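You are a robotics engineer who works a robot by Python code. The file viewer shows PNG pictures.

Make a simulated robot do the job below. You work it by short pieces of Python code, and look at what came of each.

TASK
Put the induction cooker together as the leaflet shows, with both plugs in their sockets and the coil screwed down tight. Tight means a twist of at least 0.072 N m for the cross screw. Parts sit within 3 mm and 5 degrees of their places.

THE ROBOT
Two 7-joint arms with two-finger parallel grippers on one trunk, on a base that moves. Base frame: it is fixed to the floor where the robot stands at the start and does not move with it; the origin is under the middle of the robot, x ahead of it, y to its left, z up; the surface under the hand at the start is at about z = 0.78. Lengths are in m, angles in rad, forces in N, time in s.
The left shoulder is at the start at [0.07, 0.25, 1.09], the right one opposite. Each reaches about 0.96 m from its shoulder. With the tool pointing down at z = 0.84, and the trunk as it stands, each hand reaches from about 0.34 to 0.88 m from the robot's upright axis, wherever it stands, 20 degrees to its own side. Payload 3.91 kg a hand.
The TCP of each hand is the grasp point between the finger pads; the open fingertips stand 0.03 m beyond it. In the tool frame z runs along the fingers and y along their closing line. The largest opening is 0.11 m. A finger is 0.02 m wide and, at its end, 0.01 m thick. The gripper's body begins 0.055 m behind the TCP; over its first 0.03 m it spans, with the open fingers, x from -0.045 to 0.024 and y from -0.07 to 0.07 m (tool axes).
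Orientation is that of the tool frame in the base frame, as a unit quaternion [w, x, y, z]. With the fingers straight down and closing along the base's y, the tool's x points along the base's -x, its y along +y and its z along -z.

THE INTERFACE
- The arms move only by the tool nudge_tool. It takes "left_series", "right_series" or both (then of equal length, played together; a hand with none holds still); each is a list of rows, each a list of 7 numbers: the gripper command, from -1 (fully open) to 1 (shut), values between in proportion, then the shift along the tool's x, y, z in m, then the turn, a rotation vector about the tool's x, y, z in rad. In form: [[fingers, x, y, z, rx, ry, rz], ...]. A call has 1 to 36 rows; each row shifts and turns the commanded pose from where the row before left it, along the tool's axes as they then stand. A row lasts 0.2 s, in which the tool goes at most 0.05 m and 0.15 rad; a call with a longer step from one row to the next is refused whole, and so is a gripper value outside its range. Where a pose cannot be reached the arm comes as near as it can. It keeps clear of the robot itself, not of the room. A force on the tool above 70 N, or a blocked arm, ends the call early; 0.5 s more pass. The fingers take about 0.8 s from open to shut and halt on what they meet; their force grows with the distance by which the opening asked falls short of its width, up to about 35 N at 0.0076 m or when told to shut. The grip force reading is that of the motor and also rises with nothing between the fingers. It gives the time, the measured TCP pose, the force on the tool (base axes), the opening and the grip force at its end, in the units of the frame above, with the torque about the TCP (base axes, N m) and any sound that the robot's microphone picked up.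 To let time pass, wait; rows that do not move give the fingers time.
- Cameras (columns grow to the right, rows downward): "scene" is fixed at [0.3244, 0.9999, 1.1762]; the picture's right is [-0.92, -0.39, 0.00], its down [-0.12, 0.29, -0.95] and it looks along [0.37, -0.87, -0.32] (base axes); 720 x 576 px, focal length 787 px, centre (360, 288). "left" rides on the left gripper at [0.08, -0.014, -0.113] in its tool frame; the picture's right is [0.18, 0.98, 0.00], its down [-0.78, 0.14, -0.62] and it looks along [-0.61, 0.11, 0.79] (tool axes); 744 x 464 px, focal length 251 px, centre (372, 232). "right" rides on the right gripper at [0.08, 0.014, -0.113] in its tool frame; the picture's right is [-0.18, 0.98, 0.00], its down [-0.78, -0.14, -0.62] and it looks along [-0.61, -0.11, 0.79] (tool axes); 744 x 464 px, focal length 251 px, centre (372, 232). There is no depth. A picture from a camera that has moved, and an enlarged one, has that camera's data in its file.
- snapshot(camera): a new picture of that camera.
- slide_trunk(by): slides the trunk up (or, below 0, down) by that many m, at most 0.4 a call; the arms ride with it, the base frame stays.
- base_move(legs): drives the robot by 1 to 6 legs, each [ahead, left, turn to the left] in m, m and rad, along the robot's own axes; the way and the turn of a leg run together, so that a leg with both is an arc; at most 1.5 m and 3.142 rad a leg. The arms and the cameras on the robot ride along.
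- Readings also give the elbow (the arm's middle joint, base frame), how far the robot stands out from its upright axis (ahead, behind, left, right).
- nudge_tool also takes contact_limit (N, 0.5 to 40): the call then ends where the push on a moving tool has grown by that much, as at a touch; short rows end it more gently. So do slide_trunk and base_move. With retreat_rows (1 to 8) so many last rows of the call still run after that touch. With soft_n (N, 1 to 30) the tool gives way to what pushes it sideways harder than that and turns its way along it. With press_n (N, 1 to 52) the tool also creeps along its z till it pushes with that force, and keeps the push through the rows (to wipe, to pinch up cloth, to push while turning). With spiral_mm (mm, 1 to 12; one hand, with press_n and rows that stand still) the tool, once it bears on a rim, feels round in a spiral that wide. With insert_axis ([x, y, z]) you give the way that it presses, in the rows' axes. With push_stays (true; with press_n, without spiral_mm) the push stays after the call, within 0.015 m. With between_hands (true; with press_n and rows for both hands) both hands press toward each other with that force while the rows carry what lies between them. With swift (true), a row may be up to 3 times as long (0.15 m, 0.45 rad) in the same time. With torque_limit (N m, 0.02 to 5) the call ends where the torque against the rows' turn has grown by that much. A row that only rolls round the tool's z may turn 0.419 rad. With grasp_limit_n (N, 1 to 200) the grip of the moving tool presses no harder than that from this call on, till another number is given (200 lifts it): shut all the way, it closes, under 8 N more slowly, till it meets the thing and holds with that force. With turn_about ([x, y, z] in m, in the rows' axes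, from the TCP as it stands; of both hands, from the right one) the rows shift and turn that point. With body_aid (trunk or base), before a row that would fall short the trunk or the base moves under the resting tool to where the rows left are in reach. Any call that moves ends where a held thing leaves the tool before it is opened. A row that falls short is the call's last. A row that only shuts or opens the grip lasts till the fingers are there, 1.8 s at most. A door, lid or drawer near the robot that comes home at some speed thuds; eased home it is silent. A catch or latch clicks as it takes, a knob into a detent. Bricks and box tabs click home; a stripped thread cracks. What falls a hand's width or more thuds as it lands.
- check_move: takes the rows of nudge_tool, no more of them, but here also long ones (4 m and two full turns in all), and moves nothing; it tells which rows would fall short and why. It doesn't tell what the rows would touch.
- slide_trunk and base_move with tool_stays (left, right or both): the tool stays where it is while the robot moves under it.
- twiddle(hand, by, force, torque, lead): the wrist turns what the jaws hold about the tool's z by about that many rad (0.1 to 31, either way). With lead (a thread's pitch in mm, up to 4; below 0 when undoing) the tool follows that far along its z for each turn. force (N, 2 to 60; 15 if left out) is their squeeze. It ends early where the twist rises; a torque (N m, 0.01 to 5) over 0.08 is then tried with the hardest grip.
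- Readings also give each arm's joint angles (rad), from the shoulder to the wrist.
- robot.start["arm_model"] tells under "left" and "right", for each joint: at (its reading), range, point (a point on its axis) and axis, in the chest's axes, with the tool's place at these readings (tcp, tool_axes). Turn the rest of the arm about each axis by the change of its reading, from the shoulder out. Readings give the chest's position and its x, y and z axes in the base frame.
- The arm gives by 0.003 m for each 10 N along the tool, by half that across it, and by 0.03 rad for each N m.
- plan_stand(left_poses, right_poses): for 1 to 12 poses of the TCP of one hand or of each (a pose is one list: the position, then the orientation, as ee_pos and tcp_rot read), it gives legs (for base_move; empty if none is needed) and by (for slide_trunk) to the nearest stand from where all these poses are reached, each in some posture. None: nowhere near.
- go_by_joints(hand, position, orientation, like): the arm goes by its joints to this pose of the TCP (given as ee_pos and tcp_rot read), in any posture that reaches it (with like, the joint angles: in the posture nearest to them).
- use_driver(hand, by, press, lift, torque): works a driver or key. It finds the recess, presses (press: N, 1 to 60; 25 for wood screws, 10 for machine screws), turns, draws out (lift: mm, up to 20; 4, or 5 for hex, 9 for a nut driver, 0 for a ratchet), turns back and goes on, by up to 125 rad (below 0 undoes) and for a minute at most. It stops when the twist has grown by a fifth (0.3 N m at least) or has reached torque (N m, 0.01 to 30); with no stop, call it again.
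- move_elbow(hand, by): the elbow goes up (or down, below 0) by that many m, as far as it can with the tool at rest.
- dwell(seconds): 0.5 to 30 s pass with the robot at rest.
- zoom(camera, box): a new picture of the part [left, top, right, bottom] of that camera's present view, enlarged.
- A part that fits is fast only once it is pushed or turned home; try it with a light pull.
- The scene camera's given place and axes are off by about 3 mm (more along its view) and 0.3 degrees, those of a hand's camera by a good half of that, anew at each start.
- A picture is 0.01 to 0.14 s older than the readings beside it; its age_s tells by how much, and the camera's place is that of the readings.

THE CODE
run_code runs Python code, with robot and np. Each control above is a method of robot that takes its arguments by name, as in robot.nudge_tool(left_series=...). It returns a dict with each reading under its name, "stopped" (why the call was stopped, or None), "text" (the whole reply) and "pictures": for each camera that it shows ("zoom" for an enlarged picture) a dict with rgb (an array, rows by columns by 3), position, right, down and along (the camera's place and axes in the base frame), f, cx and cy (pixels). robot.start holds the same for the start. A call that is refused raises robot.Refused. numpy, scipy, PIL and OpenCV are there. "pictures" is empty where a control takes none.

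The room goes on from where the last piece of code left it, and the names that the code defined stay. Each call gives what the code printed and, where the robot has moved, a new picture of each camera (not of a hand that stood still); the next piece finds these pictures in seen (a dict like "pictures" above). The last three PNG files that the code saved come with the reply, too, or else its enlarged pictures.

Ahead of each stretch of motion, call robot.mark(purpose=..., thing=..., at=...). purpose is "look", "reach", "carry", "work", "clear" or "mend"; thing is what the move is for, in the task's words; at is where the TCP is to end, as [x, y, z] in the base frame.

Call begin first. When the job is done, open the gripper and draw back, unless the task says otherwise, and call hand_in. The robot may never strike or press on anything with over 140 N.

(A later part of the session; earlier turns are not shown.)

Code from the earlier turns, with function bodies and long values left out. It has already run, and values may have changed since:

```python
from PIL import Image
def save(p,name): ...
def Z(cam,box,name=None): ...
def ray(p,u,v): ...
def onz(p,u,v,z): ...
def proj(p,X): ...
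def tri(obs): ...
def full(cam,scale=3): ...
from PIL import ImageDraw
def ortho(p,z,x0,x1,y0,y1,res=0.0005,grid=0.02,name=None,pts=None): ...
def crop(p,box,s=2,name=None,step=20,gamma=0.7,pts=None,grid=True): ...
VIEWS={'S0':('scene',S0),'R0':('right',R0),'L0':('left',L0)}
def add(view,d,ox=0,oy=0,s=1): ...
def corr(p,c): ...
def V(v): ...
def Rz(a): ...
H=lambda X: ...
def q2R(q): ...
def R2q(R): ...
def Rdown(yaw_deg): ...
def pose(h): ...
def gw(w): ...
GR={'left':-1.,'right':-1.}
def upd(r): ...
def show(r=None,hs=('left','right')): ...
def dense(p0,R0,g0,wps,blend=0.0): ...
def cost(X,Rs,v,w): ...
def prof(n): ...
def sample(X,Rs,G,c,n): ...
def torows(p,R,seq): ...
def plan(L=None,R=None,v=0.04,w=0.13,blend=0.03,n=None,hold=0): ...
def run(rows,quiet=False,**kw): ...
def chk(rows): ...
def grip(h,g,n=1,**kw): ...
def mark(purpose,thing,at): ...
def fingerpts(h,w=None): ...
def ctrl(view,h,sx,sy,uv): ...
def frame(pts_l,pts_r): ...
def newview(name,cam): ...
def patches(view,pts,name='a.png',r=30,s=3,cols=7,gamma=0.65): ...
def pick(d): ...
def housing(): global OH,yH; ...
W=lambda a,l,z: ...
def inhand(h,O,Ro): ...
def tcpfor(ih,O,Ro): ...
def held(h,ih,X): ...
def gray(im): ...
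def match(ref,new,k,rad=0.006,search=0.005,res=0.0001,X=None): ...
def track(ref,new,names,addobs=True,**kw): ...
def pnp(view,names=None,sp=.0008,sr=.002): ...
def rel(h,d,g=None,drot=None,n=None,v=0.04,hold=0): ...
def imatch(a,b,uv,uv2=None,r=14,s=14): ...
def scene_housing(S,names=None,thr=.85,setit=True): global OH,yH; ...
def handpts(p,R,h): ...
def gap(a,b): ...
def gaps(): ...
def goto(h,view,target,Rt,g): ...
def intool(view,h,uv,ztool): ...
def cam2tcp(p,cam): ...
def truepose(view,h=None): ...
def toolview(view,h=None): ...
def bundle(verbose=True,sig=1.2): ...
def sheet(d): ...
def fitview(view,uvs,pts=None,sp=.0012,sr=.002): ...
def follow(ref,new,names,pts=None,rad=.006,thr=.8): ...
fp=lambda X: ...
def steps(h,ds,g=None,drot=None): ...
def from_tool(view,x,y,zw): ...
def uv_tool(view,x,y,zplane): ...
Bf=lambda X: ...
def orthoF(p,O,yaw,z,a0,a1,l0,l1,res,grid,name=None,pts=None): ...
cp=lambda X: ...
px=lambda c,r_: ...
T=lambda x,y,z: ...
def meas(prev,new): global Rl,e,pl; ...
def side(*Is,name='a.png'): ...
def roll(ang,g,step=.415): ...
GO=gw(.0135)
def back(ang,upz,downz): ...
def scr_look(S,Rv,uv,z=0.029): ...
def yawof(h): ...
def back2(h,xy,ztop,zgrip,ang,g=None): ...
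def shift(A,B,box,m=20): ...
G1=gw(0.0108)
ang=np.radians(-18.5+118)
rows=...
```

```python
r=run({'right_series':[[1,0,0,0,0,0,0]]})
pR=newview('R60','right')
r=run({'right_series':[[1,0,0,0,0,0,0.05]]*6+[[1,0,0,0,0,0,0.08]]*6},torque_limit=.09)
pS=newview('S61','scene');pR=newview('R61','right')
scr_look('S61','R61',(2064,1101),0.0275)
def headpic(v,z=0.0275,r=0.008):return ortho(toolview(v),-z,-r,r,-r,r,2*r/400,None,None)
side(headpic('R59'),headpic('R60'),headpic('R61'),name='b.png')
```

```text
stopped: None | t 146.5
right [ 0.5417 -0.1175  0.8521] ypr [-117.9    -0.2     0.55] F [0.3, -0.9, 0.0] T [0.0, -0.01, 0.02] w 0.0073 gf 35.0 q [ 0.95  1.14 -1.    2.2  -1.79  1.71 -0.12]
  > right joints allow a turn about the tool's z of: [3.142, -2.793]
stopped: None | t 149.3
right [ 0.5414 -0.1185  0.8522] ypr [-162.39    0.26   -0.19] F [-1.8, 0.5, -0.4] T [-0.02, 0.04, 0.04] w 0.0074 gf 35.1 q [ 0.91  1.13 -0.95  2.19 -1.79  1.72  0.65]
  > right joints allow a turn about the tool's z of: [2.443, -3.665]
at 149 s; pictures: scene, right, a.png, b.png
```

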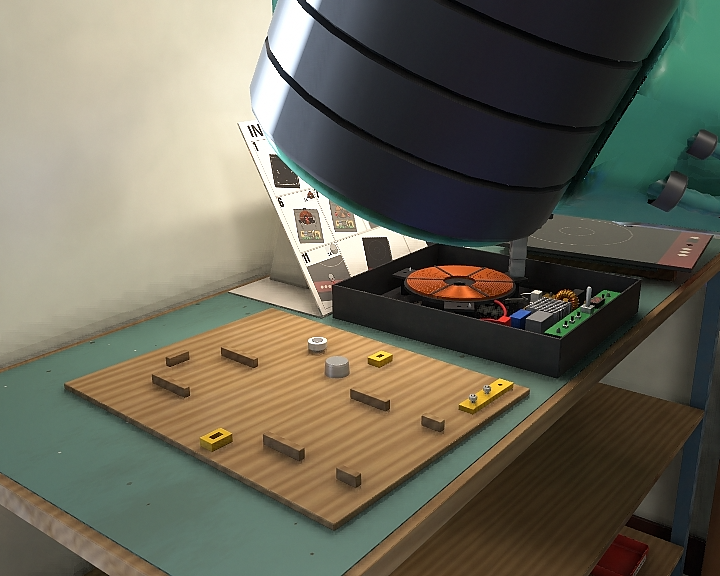

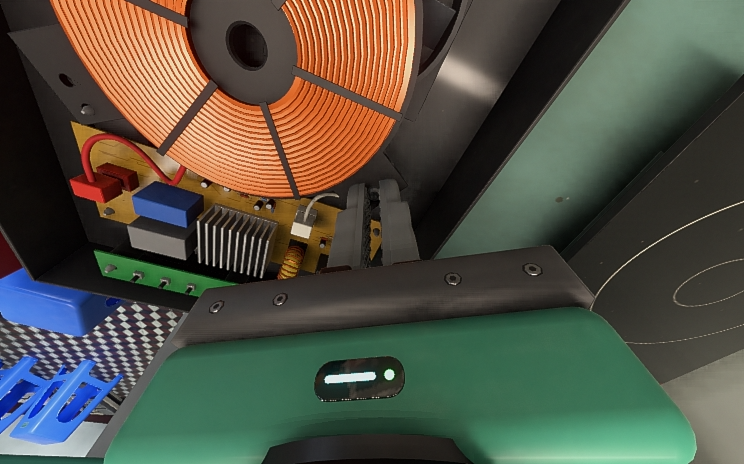

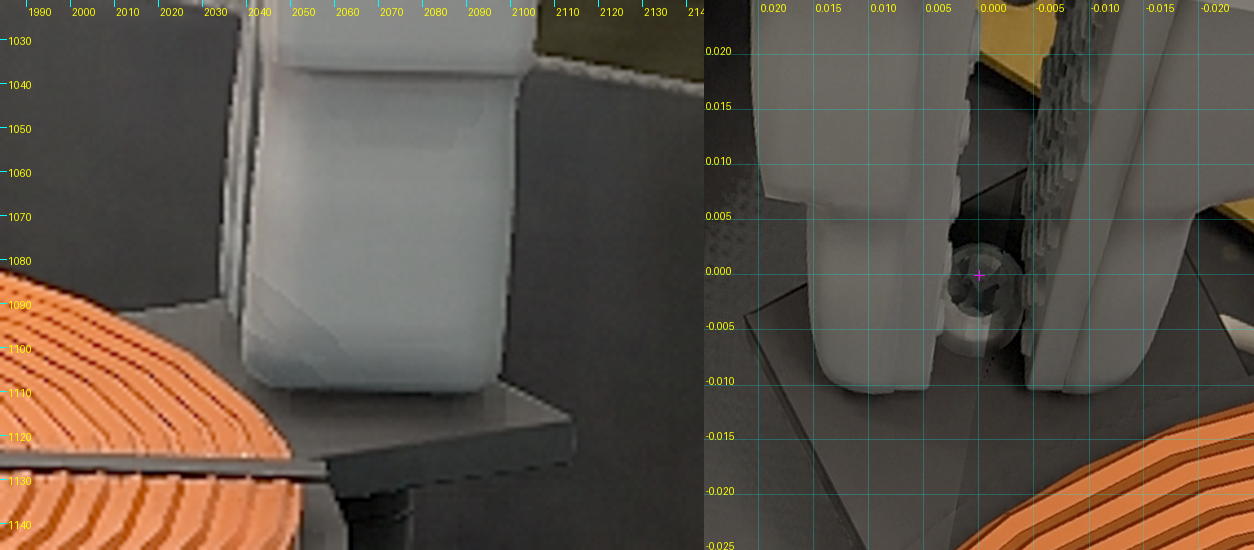

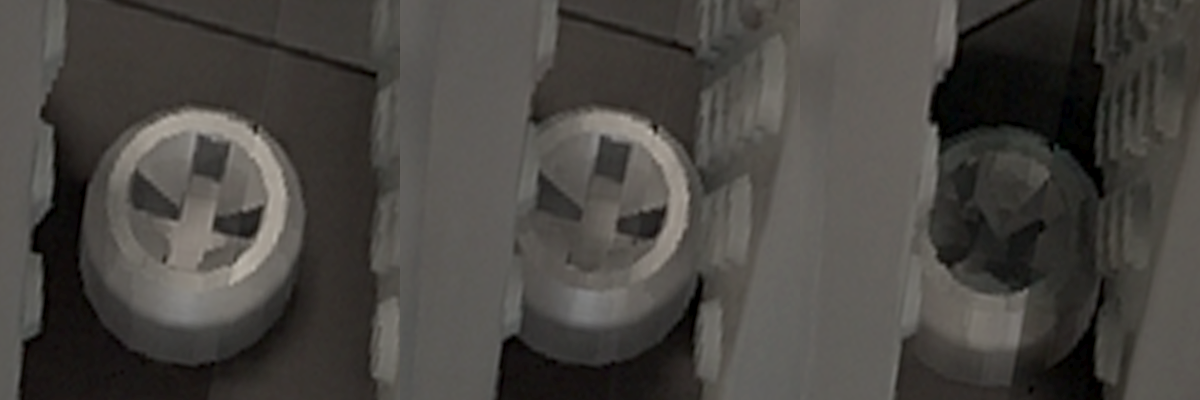

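```python
def headpic(v,z=0.0275,r=0.006,n=300):
    I=np.asarray(ortho(toolview(v),-z,-r,r,-r,r,2*r/n,None,None)).astype(float)
    lo,hi=np.percentile(I,1),np.percentile(I,99.5);I=np.clip((I-lo)/(hi-lo),0,1)
    J=Image.fromarray((255*I).astype(np.uint8));ImageDraw.Draw(J).text((3,3),v,fill=(255,255,0));return J
def grid(Is,nc,name):
    w,h=Is[0].size;K=Image.new('RGB',(w*nc,h*(-(-len(Is)//nc))))
    for i,I in enumerate(Is):K.paste(I,((i%nc)*w,(i//nc)*h))
    K.save(name)
grid([headpic(v) for v in ['R47','R48','R49','R50','R51','R52','R53','R54','R55','R56','R57','R58','R59','R60','R61']],5,'a.png')
print(list(VIEWS.keys()))
crop(VIEWS['S0'][1],[900,400,2000,1300],1.1,'b.png',step=100,gamma=1)
```

```text
['S0', 'R0', 'L0', 'L1', 'S1', 'S2', 'L2', 'L3', 'S3', 'L4', 'L5', 'S5', 'L6', 'S6', 'L7', 'S7', 'L8', 'S8', 'R9', 'L9', 'R10', 'L10', 'R11', 'L11', 'R12', 'L12', 'R13', 'L13', 'S13', 'R14', 'S14', 'L15', 'S15', 'R15', 'L16', 'S16', 'L17', 'S17', 'L18', 'S18', 'L19', 'S19', 'L20', 'L21', 'S21', 'L22', 'S22', 'L23', 'R23', 'L24', 'R24', 'L25', 'R25', 'R26', 'S26', 'R27', 'L27', 'S27', 'R28', 'L28', 'S28', 'L29', 'R29', 'L30', 'L31', 'L32', 'L33', 'R33', 'S33', 'L34', 'L35', 'L36', 'L37', 'R38', 'S38', 'R39', 'S39', 'R40', 'S40', 'R41', 'S41', 'R42', 'S42', 'R43', 'S43', 'R44', 'S44', 'R45', 'S45', 'S46', 'R46', 'S47', 'R47', 'S48', 'R48', 'S49', 'R49', 'S50', 'R50', 'S51', 'R51', 'S52', 'R52', 'S53', 'R53', 'S54', 'R54', 'S55', 'R55', 'S56', 'R56', 'S57', 'R57', 'S58', 'R58', 'S59', 'R59', 'R60', 'S61', 'R61']
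at 149 s; pictures: a.png, b.png
```

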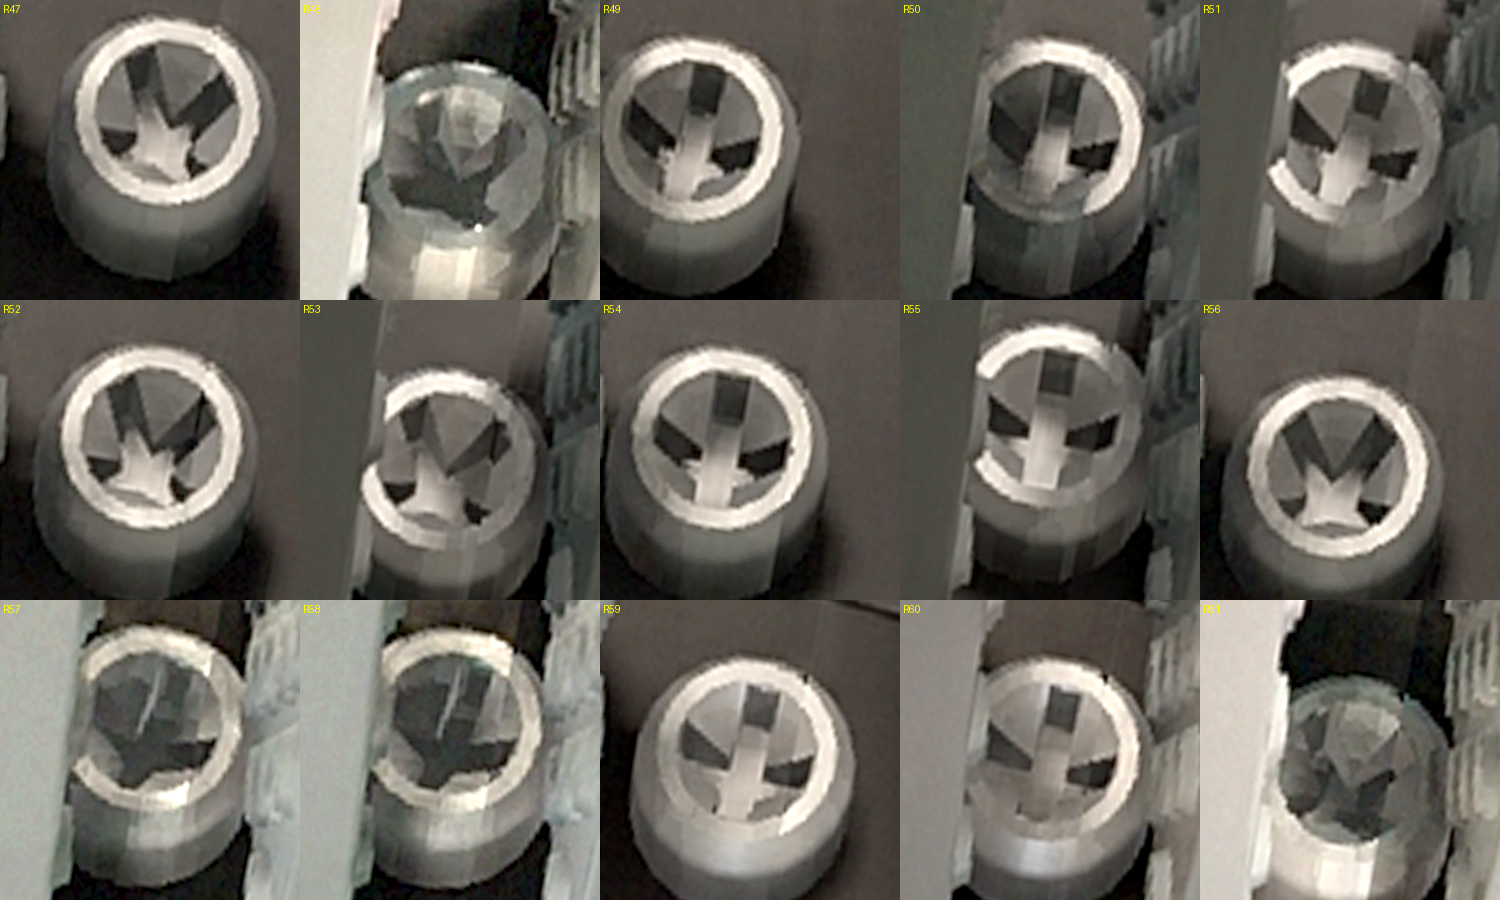

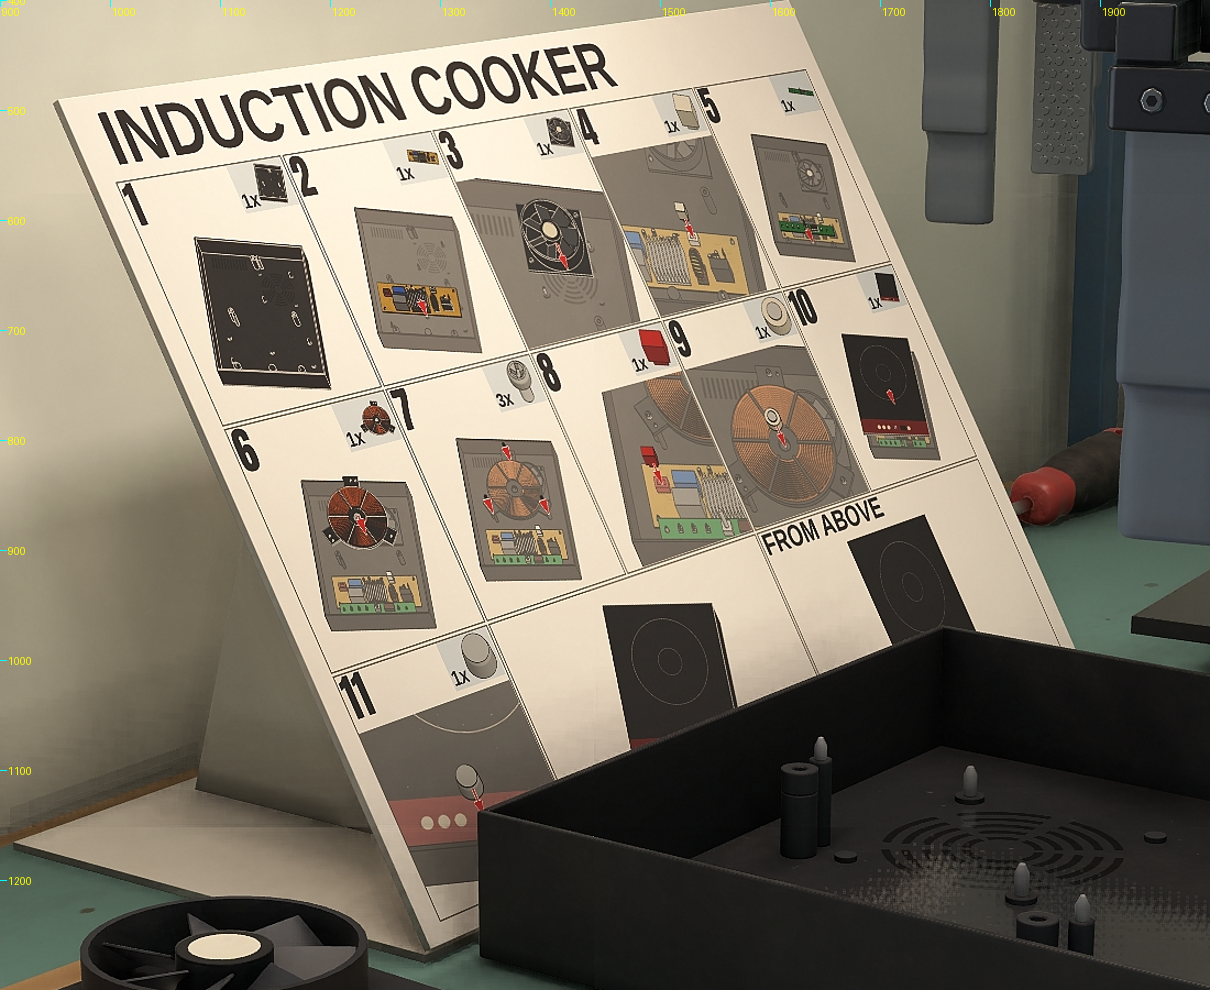

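```python
r=run({'right_series':[[GO,0,0,0,0,0,0]]+roll(-0.82,GO)+[[GO,0,0,0.0005,0,0,0],[1,0,0,0,0,0,0]]})
pR=newview('R62','right')
r=run({'right_series':[[1,0,0,0,0,0,0.15]]*6},torque_limit=.1)
pS=newview('S63','scene');pR=newview('R63','right')
scr_look('S63','R63',(2064,1101),0.0275)
side(headpic('R60'),headpic('R62'),headpic('R63'),name='b.png')
```

```text
stopped: None | t 151.3
right [ 0.5407 -0.1178  0.8506] ypr [-115.42    0.62    0.53] F [1.8, -0.5, 0.1] T [-0.02, 0.02, 0.03] w 0.0073 gf 34.7 q [ 0.93  1.14 -0.98  2.2  -1.79  1.7  -0.16]
  > right joints allow a turn about the tool's z of: [3.142, -2.793]
stopped: stopped in row 6 (right hand): the torque grew by the amount asked; the commanded pose is now the measured one | t 153.6
right [ 0.5394 -0.1171  0.8513] ypr [-165.41    0.43    0.29] F [1.7, -1.6, -0.5] T [0.0, -0.01, -0.03] w 0.0074 gf 35.0 q [ 0.92  1.13 -0.96  2.2  -1.79  1.72  0.71]
  > right joints allow a turn about the tool's z of: [2.269, -3.665]
  > stopped in row 6 (right hand): the torque grew by the amount asked; the commanded pose is now the measured one
at 154 s; pictures: scene, a.png, b.png
```

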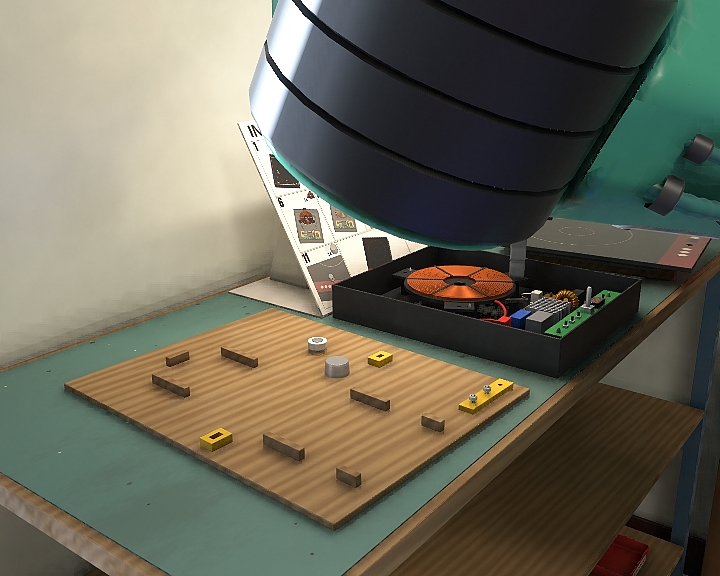

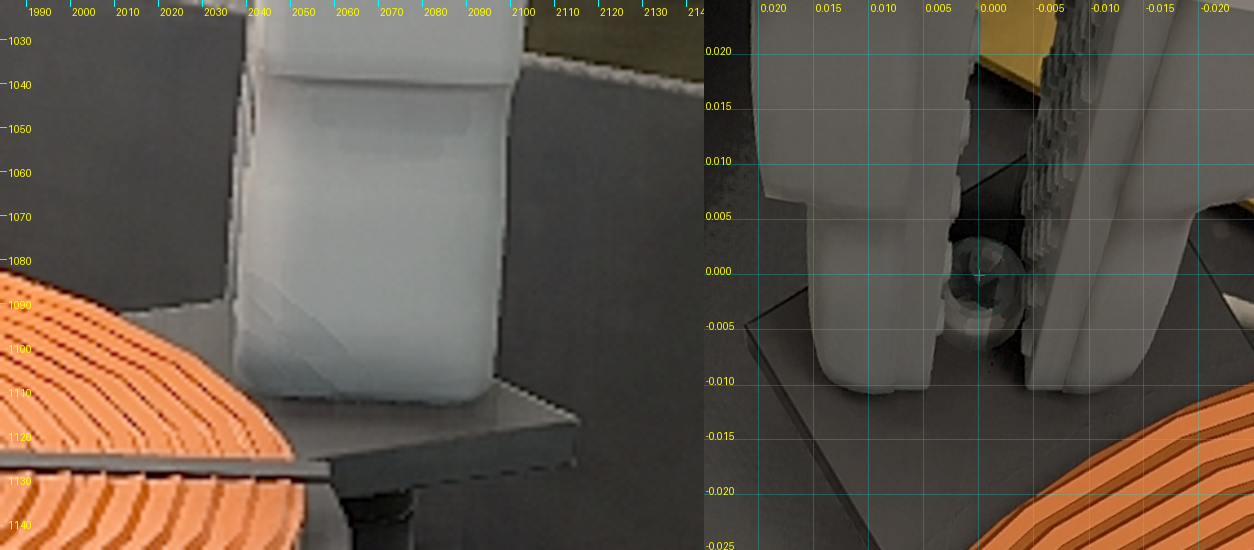

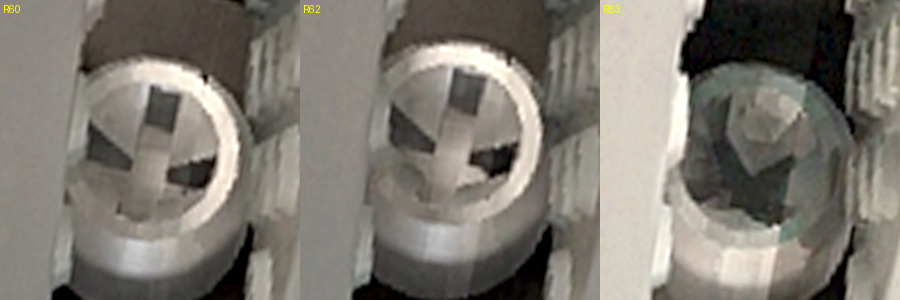

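```python
r=run({'right_series':[[GO,0,0,0,0,0,0]]+roll(-0.87,GO)})
pR=newview('R64','right')
r=upd(robot.twiddle(hand='right',by=0.7,force=35,torque=0.11,lead=0.8));show(r,['right'])
pS=newview('S65','scene');pR=newview('R65','right')
scr_look('S65','R65',(2064,1101),0.0275)
side(headpic('R62'),headpic('R64'),headpic('R65'),name='b.png')
```

```text
stopped: None | t 155.1
right [ 0.5389 -0.1173  0.8511] ypr [-115.32    0.3     0.6 ] F [-0.1, -0.2, 0.3] T [0.01, 0.0, -0.01] w 0.0136 gf 0.0 q [ 0.95  1.14 -1.    2.2  -1.78  1.7  -0.16]
  > right joints allow a turn about the tool's z of: [3.142, -2.793]
stopped: None | t 161.4
right [ 0.5393 -0.1175  0.8515] ypr [-155.87    0.35    0.54] F [0.0, -0.5, 0.1] T [-0.05, 0.0, 0.02] w 0.0143 gf 0.1 q [ 0.84  1.1  -0.86  2.2  -1.82  1.78  0.53]
  > fingers rolled: 0.698
  > strokes: 1
at 161 s; pictures: scene, right, a.png, b.png
```

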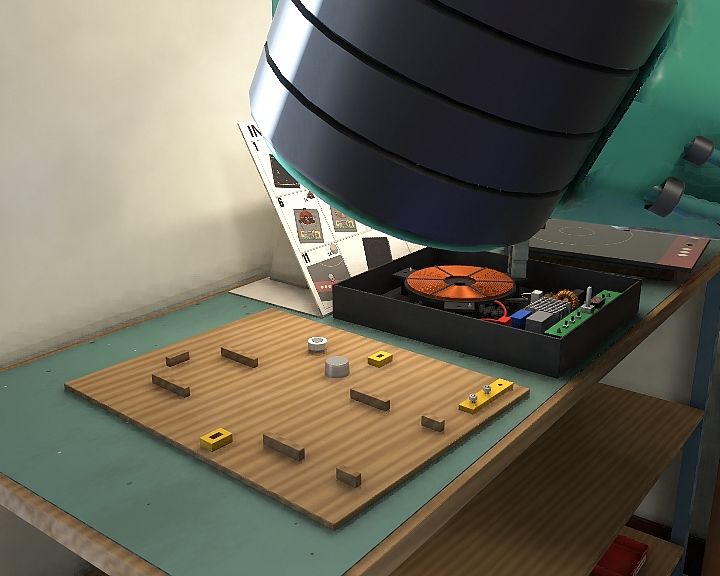

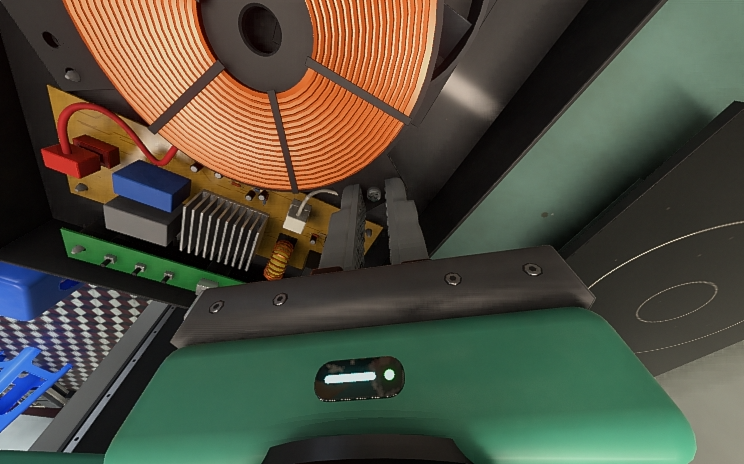

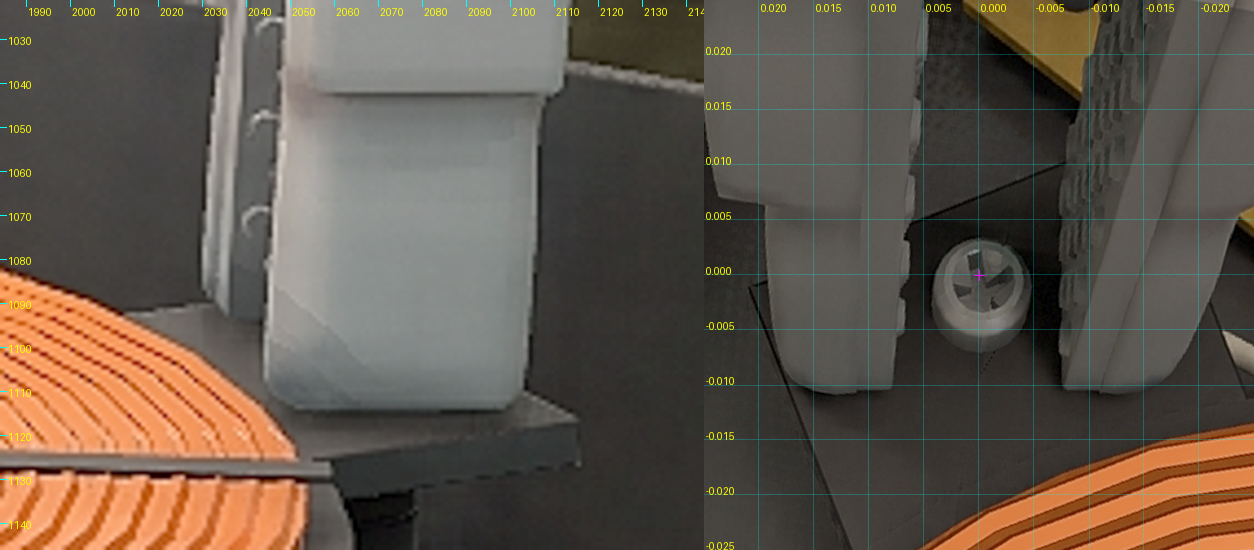

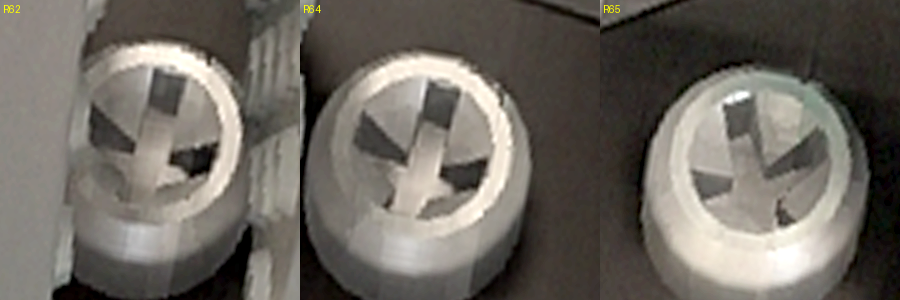

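```python
GR['right']=gw(0.0143)
p,R=pose('right')
sc2=np.array([0.497,0.2326]);G17=gw(0.017)
rows=plan(R=[(p+[0,0,0.018],R,GR['right']),(np.array([p[0]-0.003,p[1]+0.02,0.905]),Rdown(-145),G17),(np.array([0.52,0.06,0.915]),Rdown(-85),G17),(np.array([sc2[0],sc2[1]-0.01,0.895]),Rdown(-25),G17),(np.array([sc2[0],sc2[1],0.846]),Rdown(-17.5),G17)],w=0.145)
print(len(rows['right_series']));print(chk(rows))
```

```text
19
check: 19 rows; every row is in reach
{'stopped': None, 'text': 'every row is in reach', 'every row is in reach': '', 'pictures': {}}
at 161 s; pictures: scene
```

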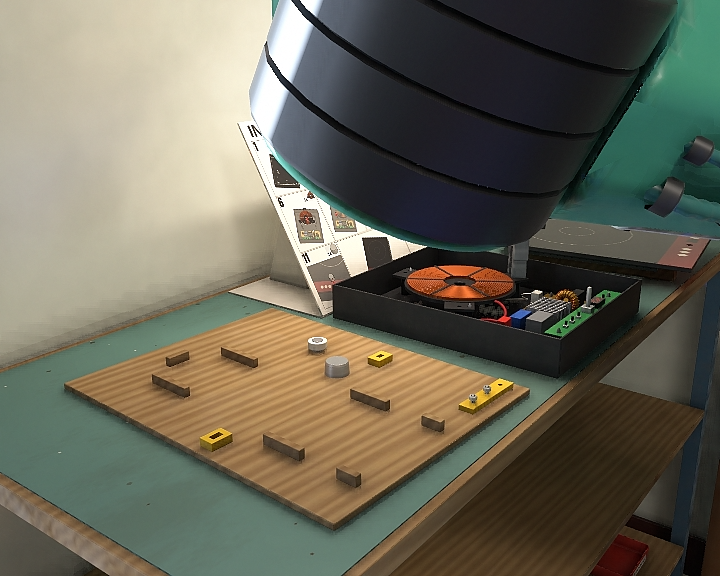

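```python
g=gaps();print(g)
print(np.round([s[0] for s in plan.seqs['right'][:5]],4))
assert g.min()>0.03
mark('reach','second screw',[sc2[0],sc2[1],0.8272])
r=run(rows)
pS=newview('S66','scene');pR=newview('R66','right')
p,R=pose('right');tv=toolview('R66')
A=ortho(tv,-(p[2]-0.801),-0.025,0.025,-0.025,0.045,0.05/500,0.005,None,pts=[(0,0)])
B=crop(pS,[1990,1040,2130,1140],5,None,step=10)
side(A,B)
```

```text
[0.444 0.427 0.406 0.385 0.359 0.332 0.306 0.282 0.26  0.24  0.224 0.211 0.198 0.178 0.159 0.14  0.126 0.131 0.138]
[[ 0.5388 -0.1143  0.8715]
 [ 0.5368 -0.1002  0.8971]
 [ 0.5346 -0.0808  0.9061]
 [ 0.5324 -0.0595  0.9074]
 [ 0.5302 -0.0382  0.9088]]
stopped: None | t 166.2
right [0.4964 0.2354 0.8475] ypr [-17.36  -0.1    0.13] F [0.3, -0.1, -0.4] T [0.02, -0.01, -0.01] w 0.0161 gf 0.1 q [ 1.35  0.26 -1.5   2.03 -1.76  1.68 -1.08]
  > right joints allow a turn about the tool's z of: [4.189, -1.92]
at 166 s; pictures: scene, right, a.png
```

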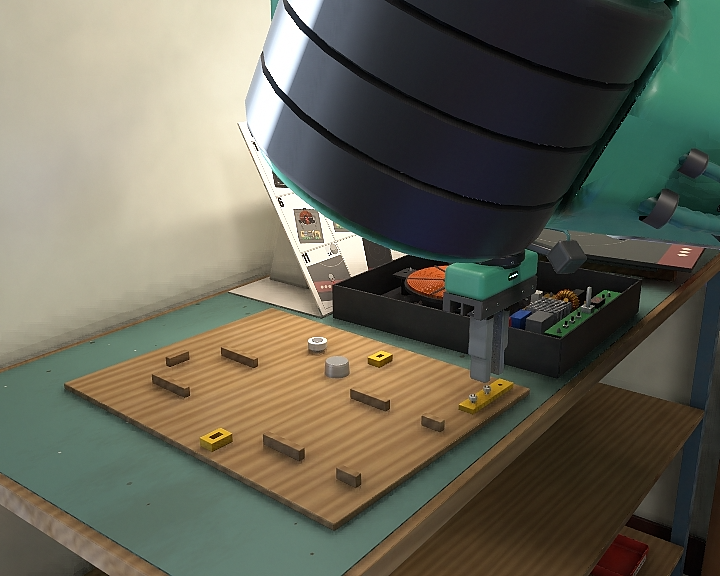

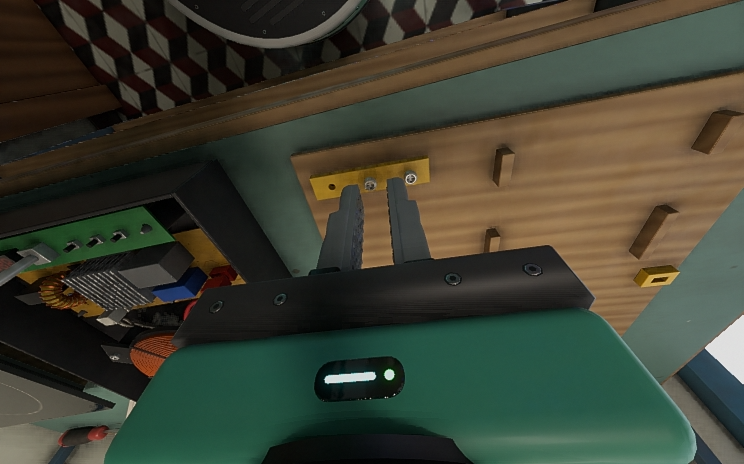

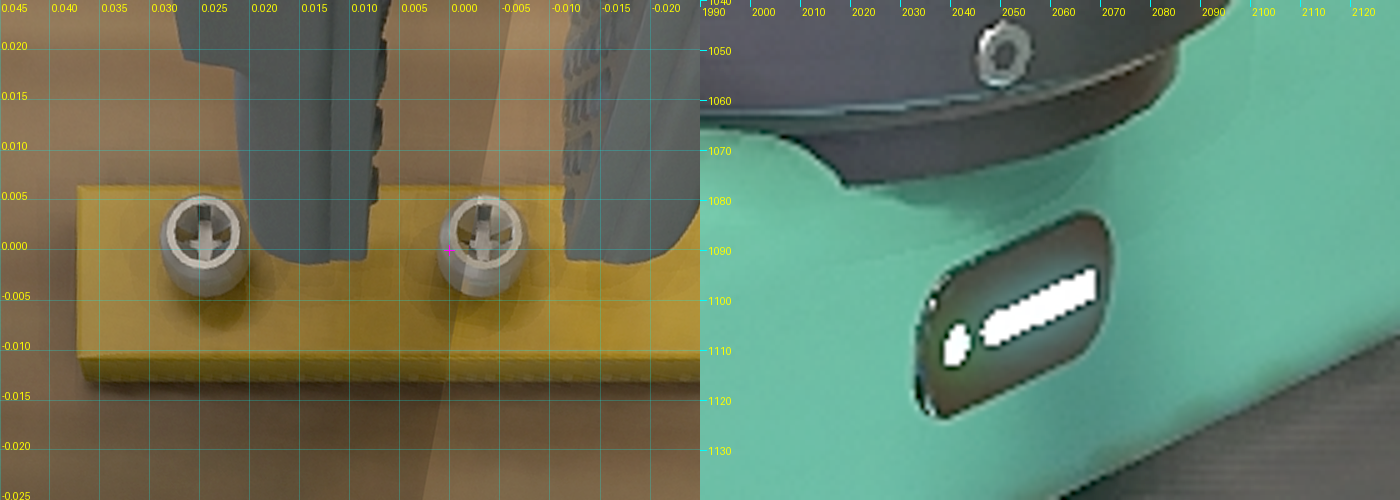

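```python
r=run({'right_series':[[G17,-0.0014,-0.0026,0.006,0,0,0],[G17,0,0,0.009,0,0,0],[G17,0,0,0.0052,0,0,0]]})
pS=newview('S67','scene');pR=newview('R67','right')
p,R=pose('right');tv=toolview('R67')
A=ortho(tv,-(p[2]-0.801),-0.025,0.025,-0.025,0.035,0.05/500,0.005,None,pts=[(0,0)])
B=crop(pS,[1860,1490,2020,1630],3.6,None,step=10)
side(A,B)
```

```text
stopped: None | t 167.1
right [0.4976 0.2313 0.8267] ypr [-17.36  -0.11   0.02] F [-0.2, 0.0, 0.3] T [0.02, 0.01, -0.01] w 0.0161 gf 0.0 q [ 1.33  0.27 -1.53  2.03 -1.8   1.65 -1.09]
  > right joints allow a turn about the tool's z of: [4.189, -1.92]
at 167 s; pictures: scene, right, a.png
```

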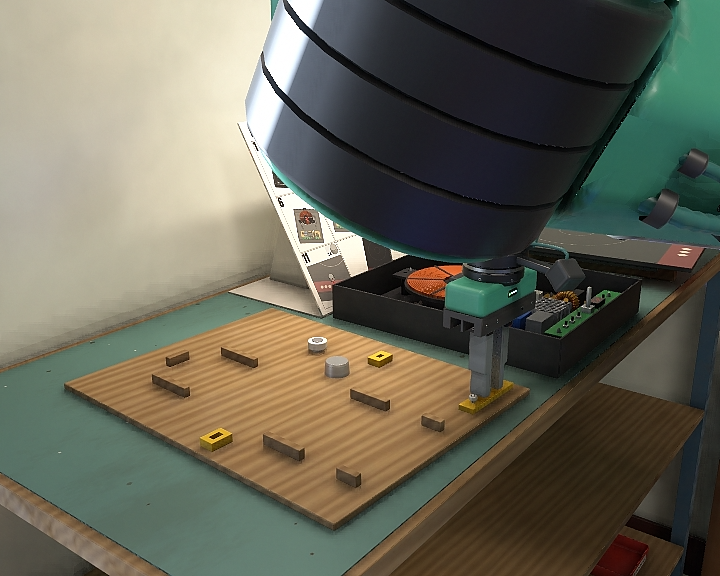

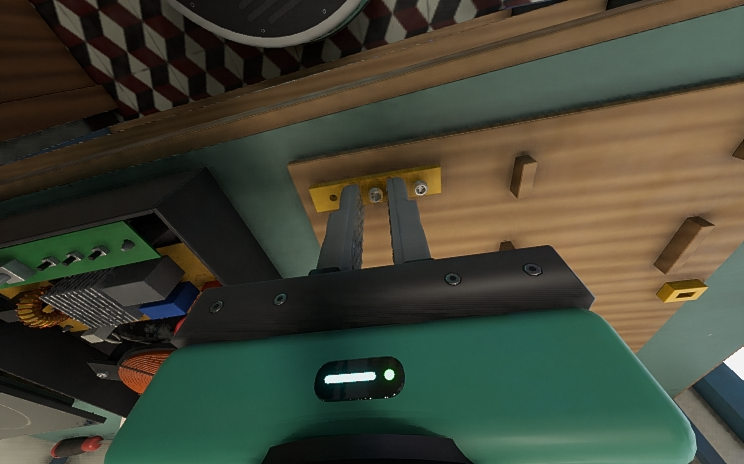

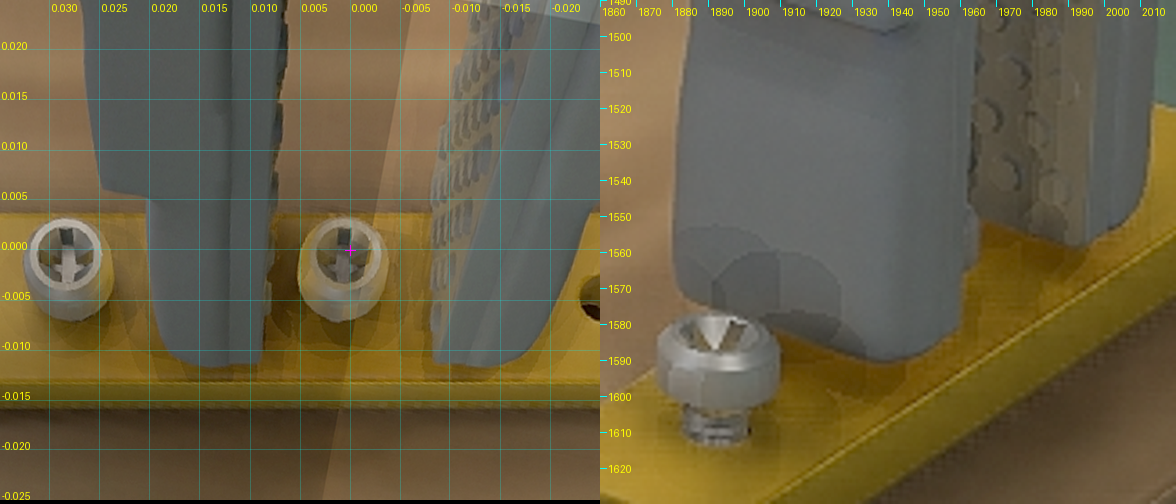

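```python
r=grip('right',1)
p,R=pose('right')
PLw=W(-0.0023,0.082,0.8193);print(PLw)
mark('carry','second screw',[PLw[0],PLw[1],0.8545])
rows=plan(R=[(p+[0,0,0.02],R,1),(np.array([p[0]+0.006,p[1]-0.012,0.895]),Rdown(-8),1),(np.array([PLw[0]-0.003,PLw[1]+0.006,0.898]),Rdown(50),1),(np.array([PLw[0],PLw[1],0.868]),Rdown(55),1)],w=0.14,v=0.035,blend=0.02)
print(np.round([s[0] for s in plan.seqs['right']],4));chk(rows)
r=run(rows)
pS=newview('S68','scene');pR=newview('R68','right')
p,R=pose('right');tv=toolview('R68')
A=ortho(tv,-(p[2]-0.8193),-0.025,0.025,-0.025,0.025,0.05/550,0.005,None,pts=[(0,0)])
uv=proj(V('S68'),PLw);print(uv)
B=crop(pS,[uv[0]-70,uv[1]-90,uv[0]+70,uv[1]+35],4.4,None,step=10)
side(B,A)
```

```text
stopped: None | t 167.7
right [0.4976 0.2317 0.8269] ypr [-17.49  -0.23   0.03] F [-0.2, 0.0, 0.4] T [-0.01, 0.02, 0.0] w 0.0079 gf 35.0 q [ 1.33  0.26 -1.53  2.02 -1.8   1.65 -1.09]
  > right joints allow a turn about the tool's z of: [4.189, -1.92]
[0.5835 0.041  0.8193]
[[0.498  0.2308 0.8447]
 [0.5013 0.2244 0.8763]
 [0.5084 0.209  0.8952]
 [0.5182 0.1868 0.8956]
 [0.5281 0.1647 0.896 ]
 [0.538  0.1426 0.8963]
 [0.5478 0.1204 0.8967]
 [0.5577 0.0983 0.8971]
 [0.5675 0.0762 0.8975]
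 [0.5773 0.0543 0.8971]
 [0.5823 0.0435 0.8807]
 [0.5835 0.041  0.868 ]]
check: 12 rows; every row is in reach
stopped: None | t 170.6
right [0.5845 0.0388 0.8684] ypr [55.18 -0.05  0.1 ] F [0.3, 0.0, 0.0] T [-0.01, 0.01, -0.01] w 0.0079 gf 34.7 q [ 1.39  0.75 -1.43  2.06 -1.68  1.64 -2.82]
  > right joints allow a turn about the tool's z of: [5.76, -0.175]
[1837.7355 1224.9593]
at 171 s; pictures: scene, right, a.png
```

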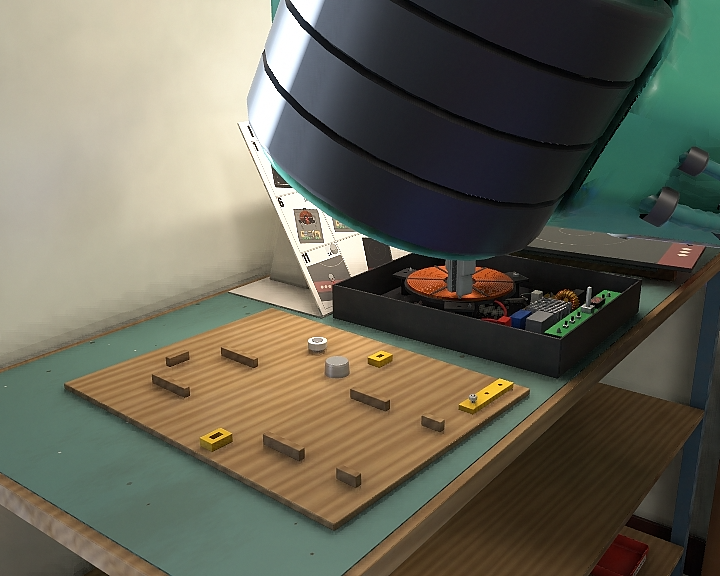

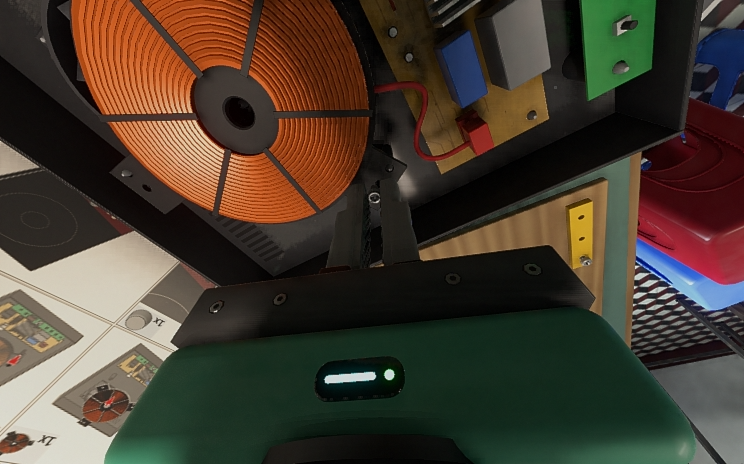

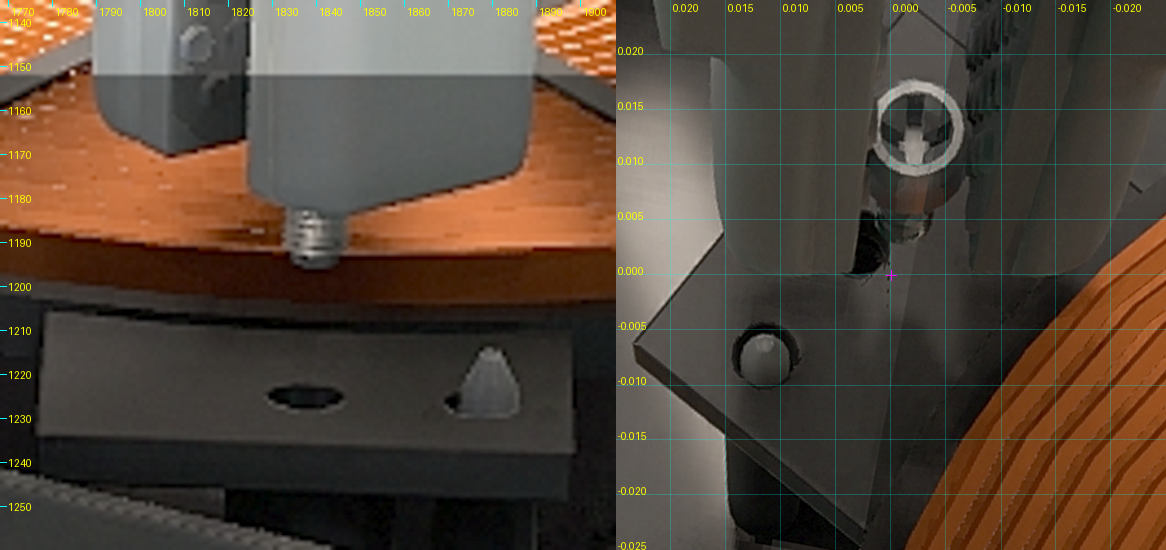

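```python
r=run({'right_series':steps('right',[[-0.0006,0.003,-0.002],[-0.0006,0.003,-0.006]])})
def look2(n,Pw,zp=0.8193):
    pS=newview('S%d'%n,'scene');pR=newview('R%d'%n,'right')
    p,R=pose('right');tv=toolview('R%d'%n)
    A=ortho(tv,-(p[2]-zp),-0.022,0.022,-0.022,0.022,0.044/550,0.005,None,pts=[(0,0)])
    uv=proj(V('S%d'%n),Pw)
    B=crop(pS,[uv[0]-65,uv[1]-70,uv[0]+65,uv[1]+30],5.5,None,step=10)
    side(B,A)
look2(69,PLw)
```

```text
stopped: None | t 171.4
right [0.5837 0.0425 0.861 ] ypr [55.18 -0.15  0.05] F [-0.1, 0.3, 0.1] T [0.01, 0.0, -0.01] w 0.0079 gf 35.2 q [ 1.38  0.75 -1.44  2.05 -1.7   1.63 -2.81]
  > right joints allow a turn about the tool's z of: [5.76, -0.175]
at 171 s; pictures: scene, right, a.png
```

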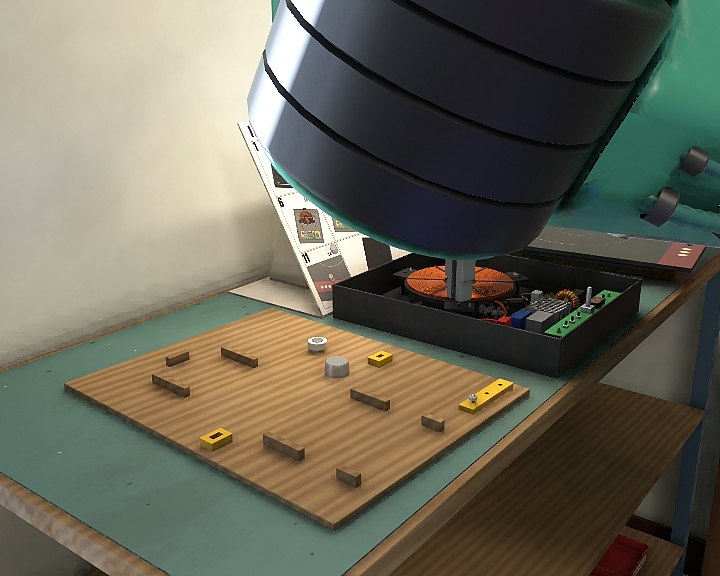

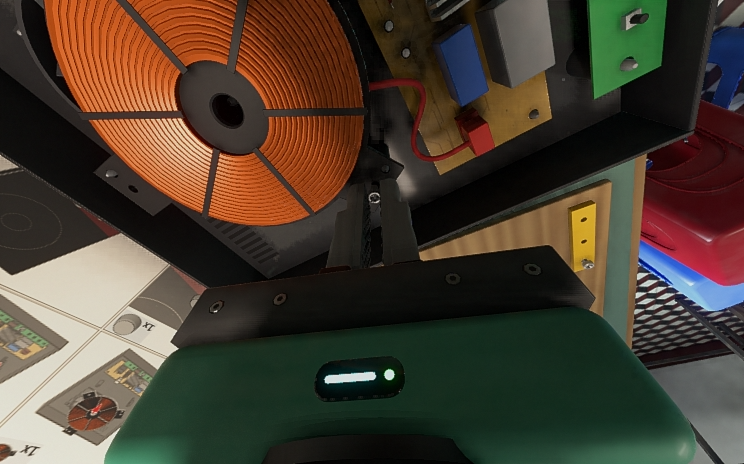

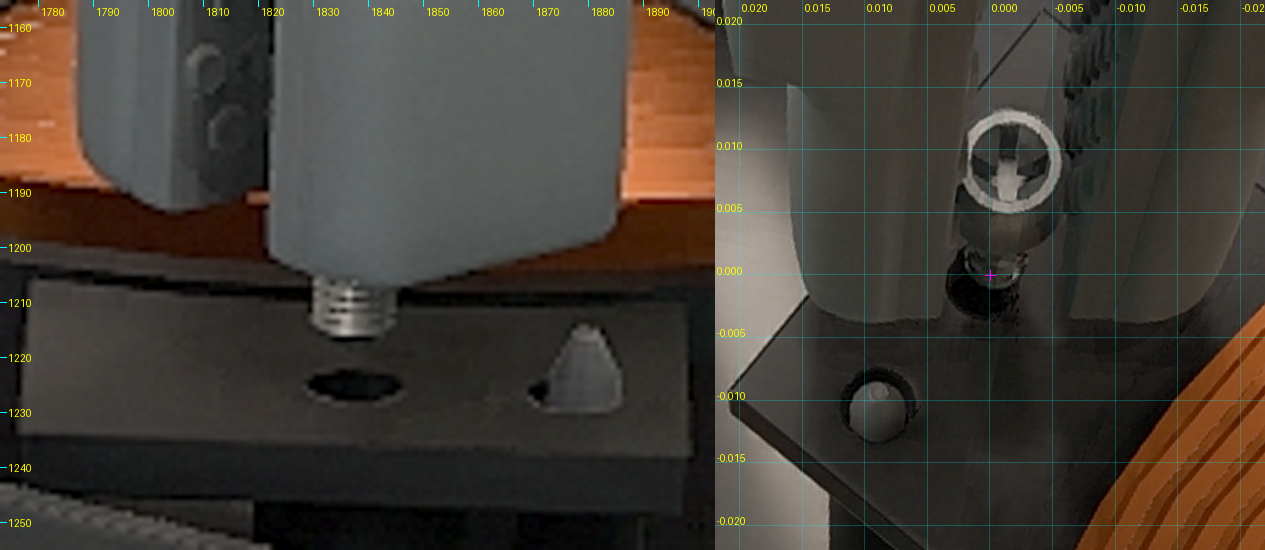

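```python
r=run({'right_series':[[1,0,0.0004,0.002,0,0,0]]+[[1,0,0,0.0025,0,0,0]]*3},contact_limit=3)
look2(70,PLw)
```

```text
stopped: stopped in row 4 (right hand): the force on the tool changed by as much as was asked; the commanded pose now lies on the row's line, as far along as the tool got | t 173.0
right [0.583  0.0413 0.8518] ypr [55.18 -0.15  0.05] F [-0.9, 0.8, -0.5] T [0.03, 0.03, -0.01] w 0.0079 gf 34.7 q [ 1.37  0.75 -1.45  2.05 -1.71  1.62 -2.81]
  > right joints allow a turn about the tool's z of: [5.934, -0.175]
  > stopped in row 4 (right hand): the force on the tool changed by as much as was asked; the commanded pose now lies on the row's line, as far along as the tool got
at 173 s; pictures: scene, right, a.png
```

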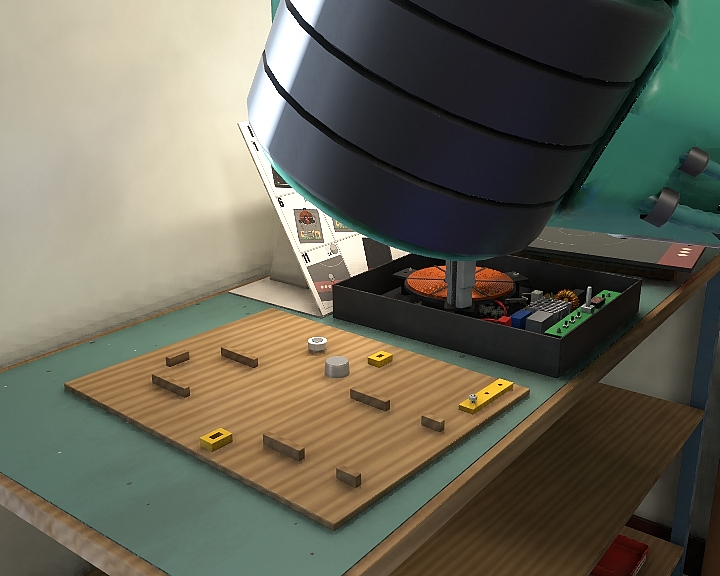

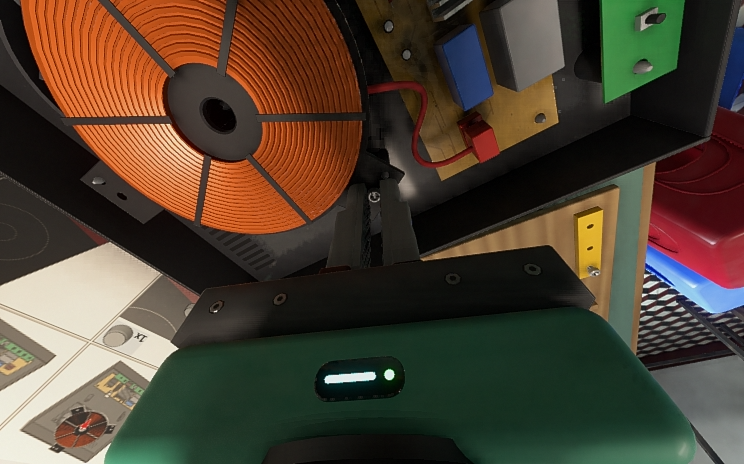

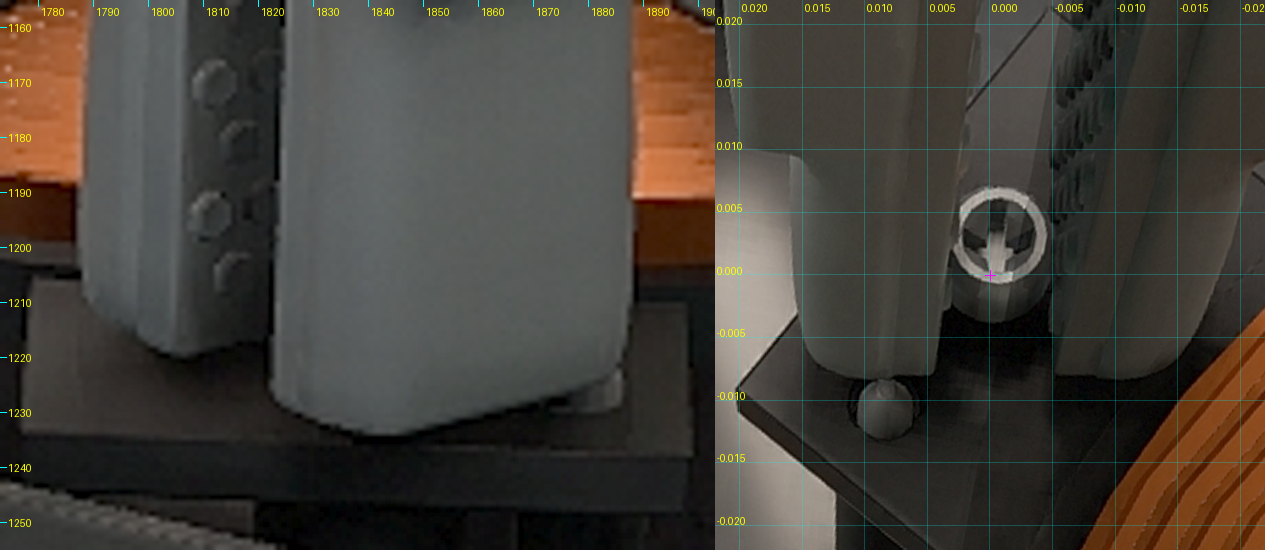

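```python
mark('work','screw (left ear of the coil)',[0.583,0.0413,0.852])
r=run({'right_series':[[1,0,0,0,0,0,a] for a in [.1,.17,.17,.15,.1]]},press_n=2,torque_limit=.09)
look2(71,PLw)
```

```text
stopped: None | t 174.4
right [0.5833 0.0402 0.8517] ypr [15.51 -0.11 -0.02] F [0.6, -0.1, 2.9] T [0.02, -0.05, -0.01] w 0.0079 gf 35.0 q [ 1.34  0.74 -1.41  2.05 -1.73  1.65 -2.12]
  > right joints allow a turn about the tool's z of: [5.236, -0.873]
at 174 s; pictures: scene, right, a.png
```

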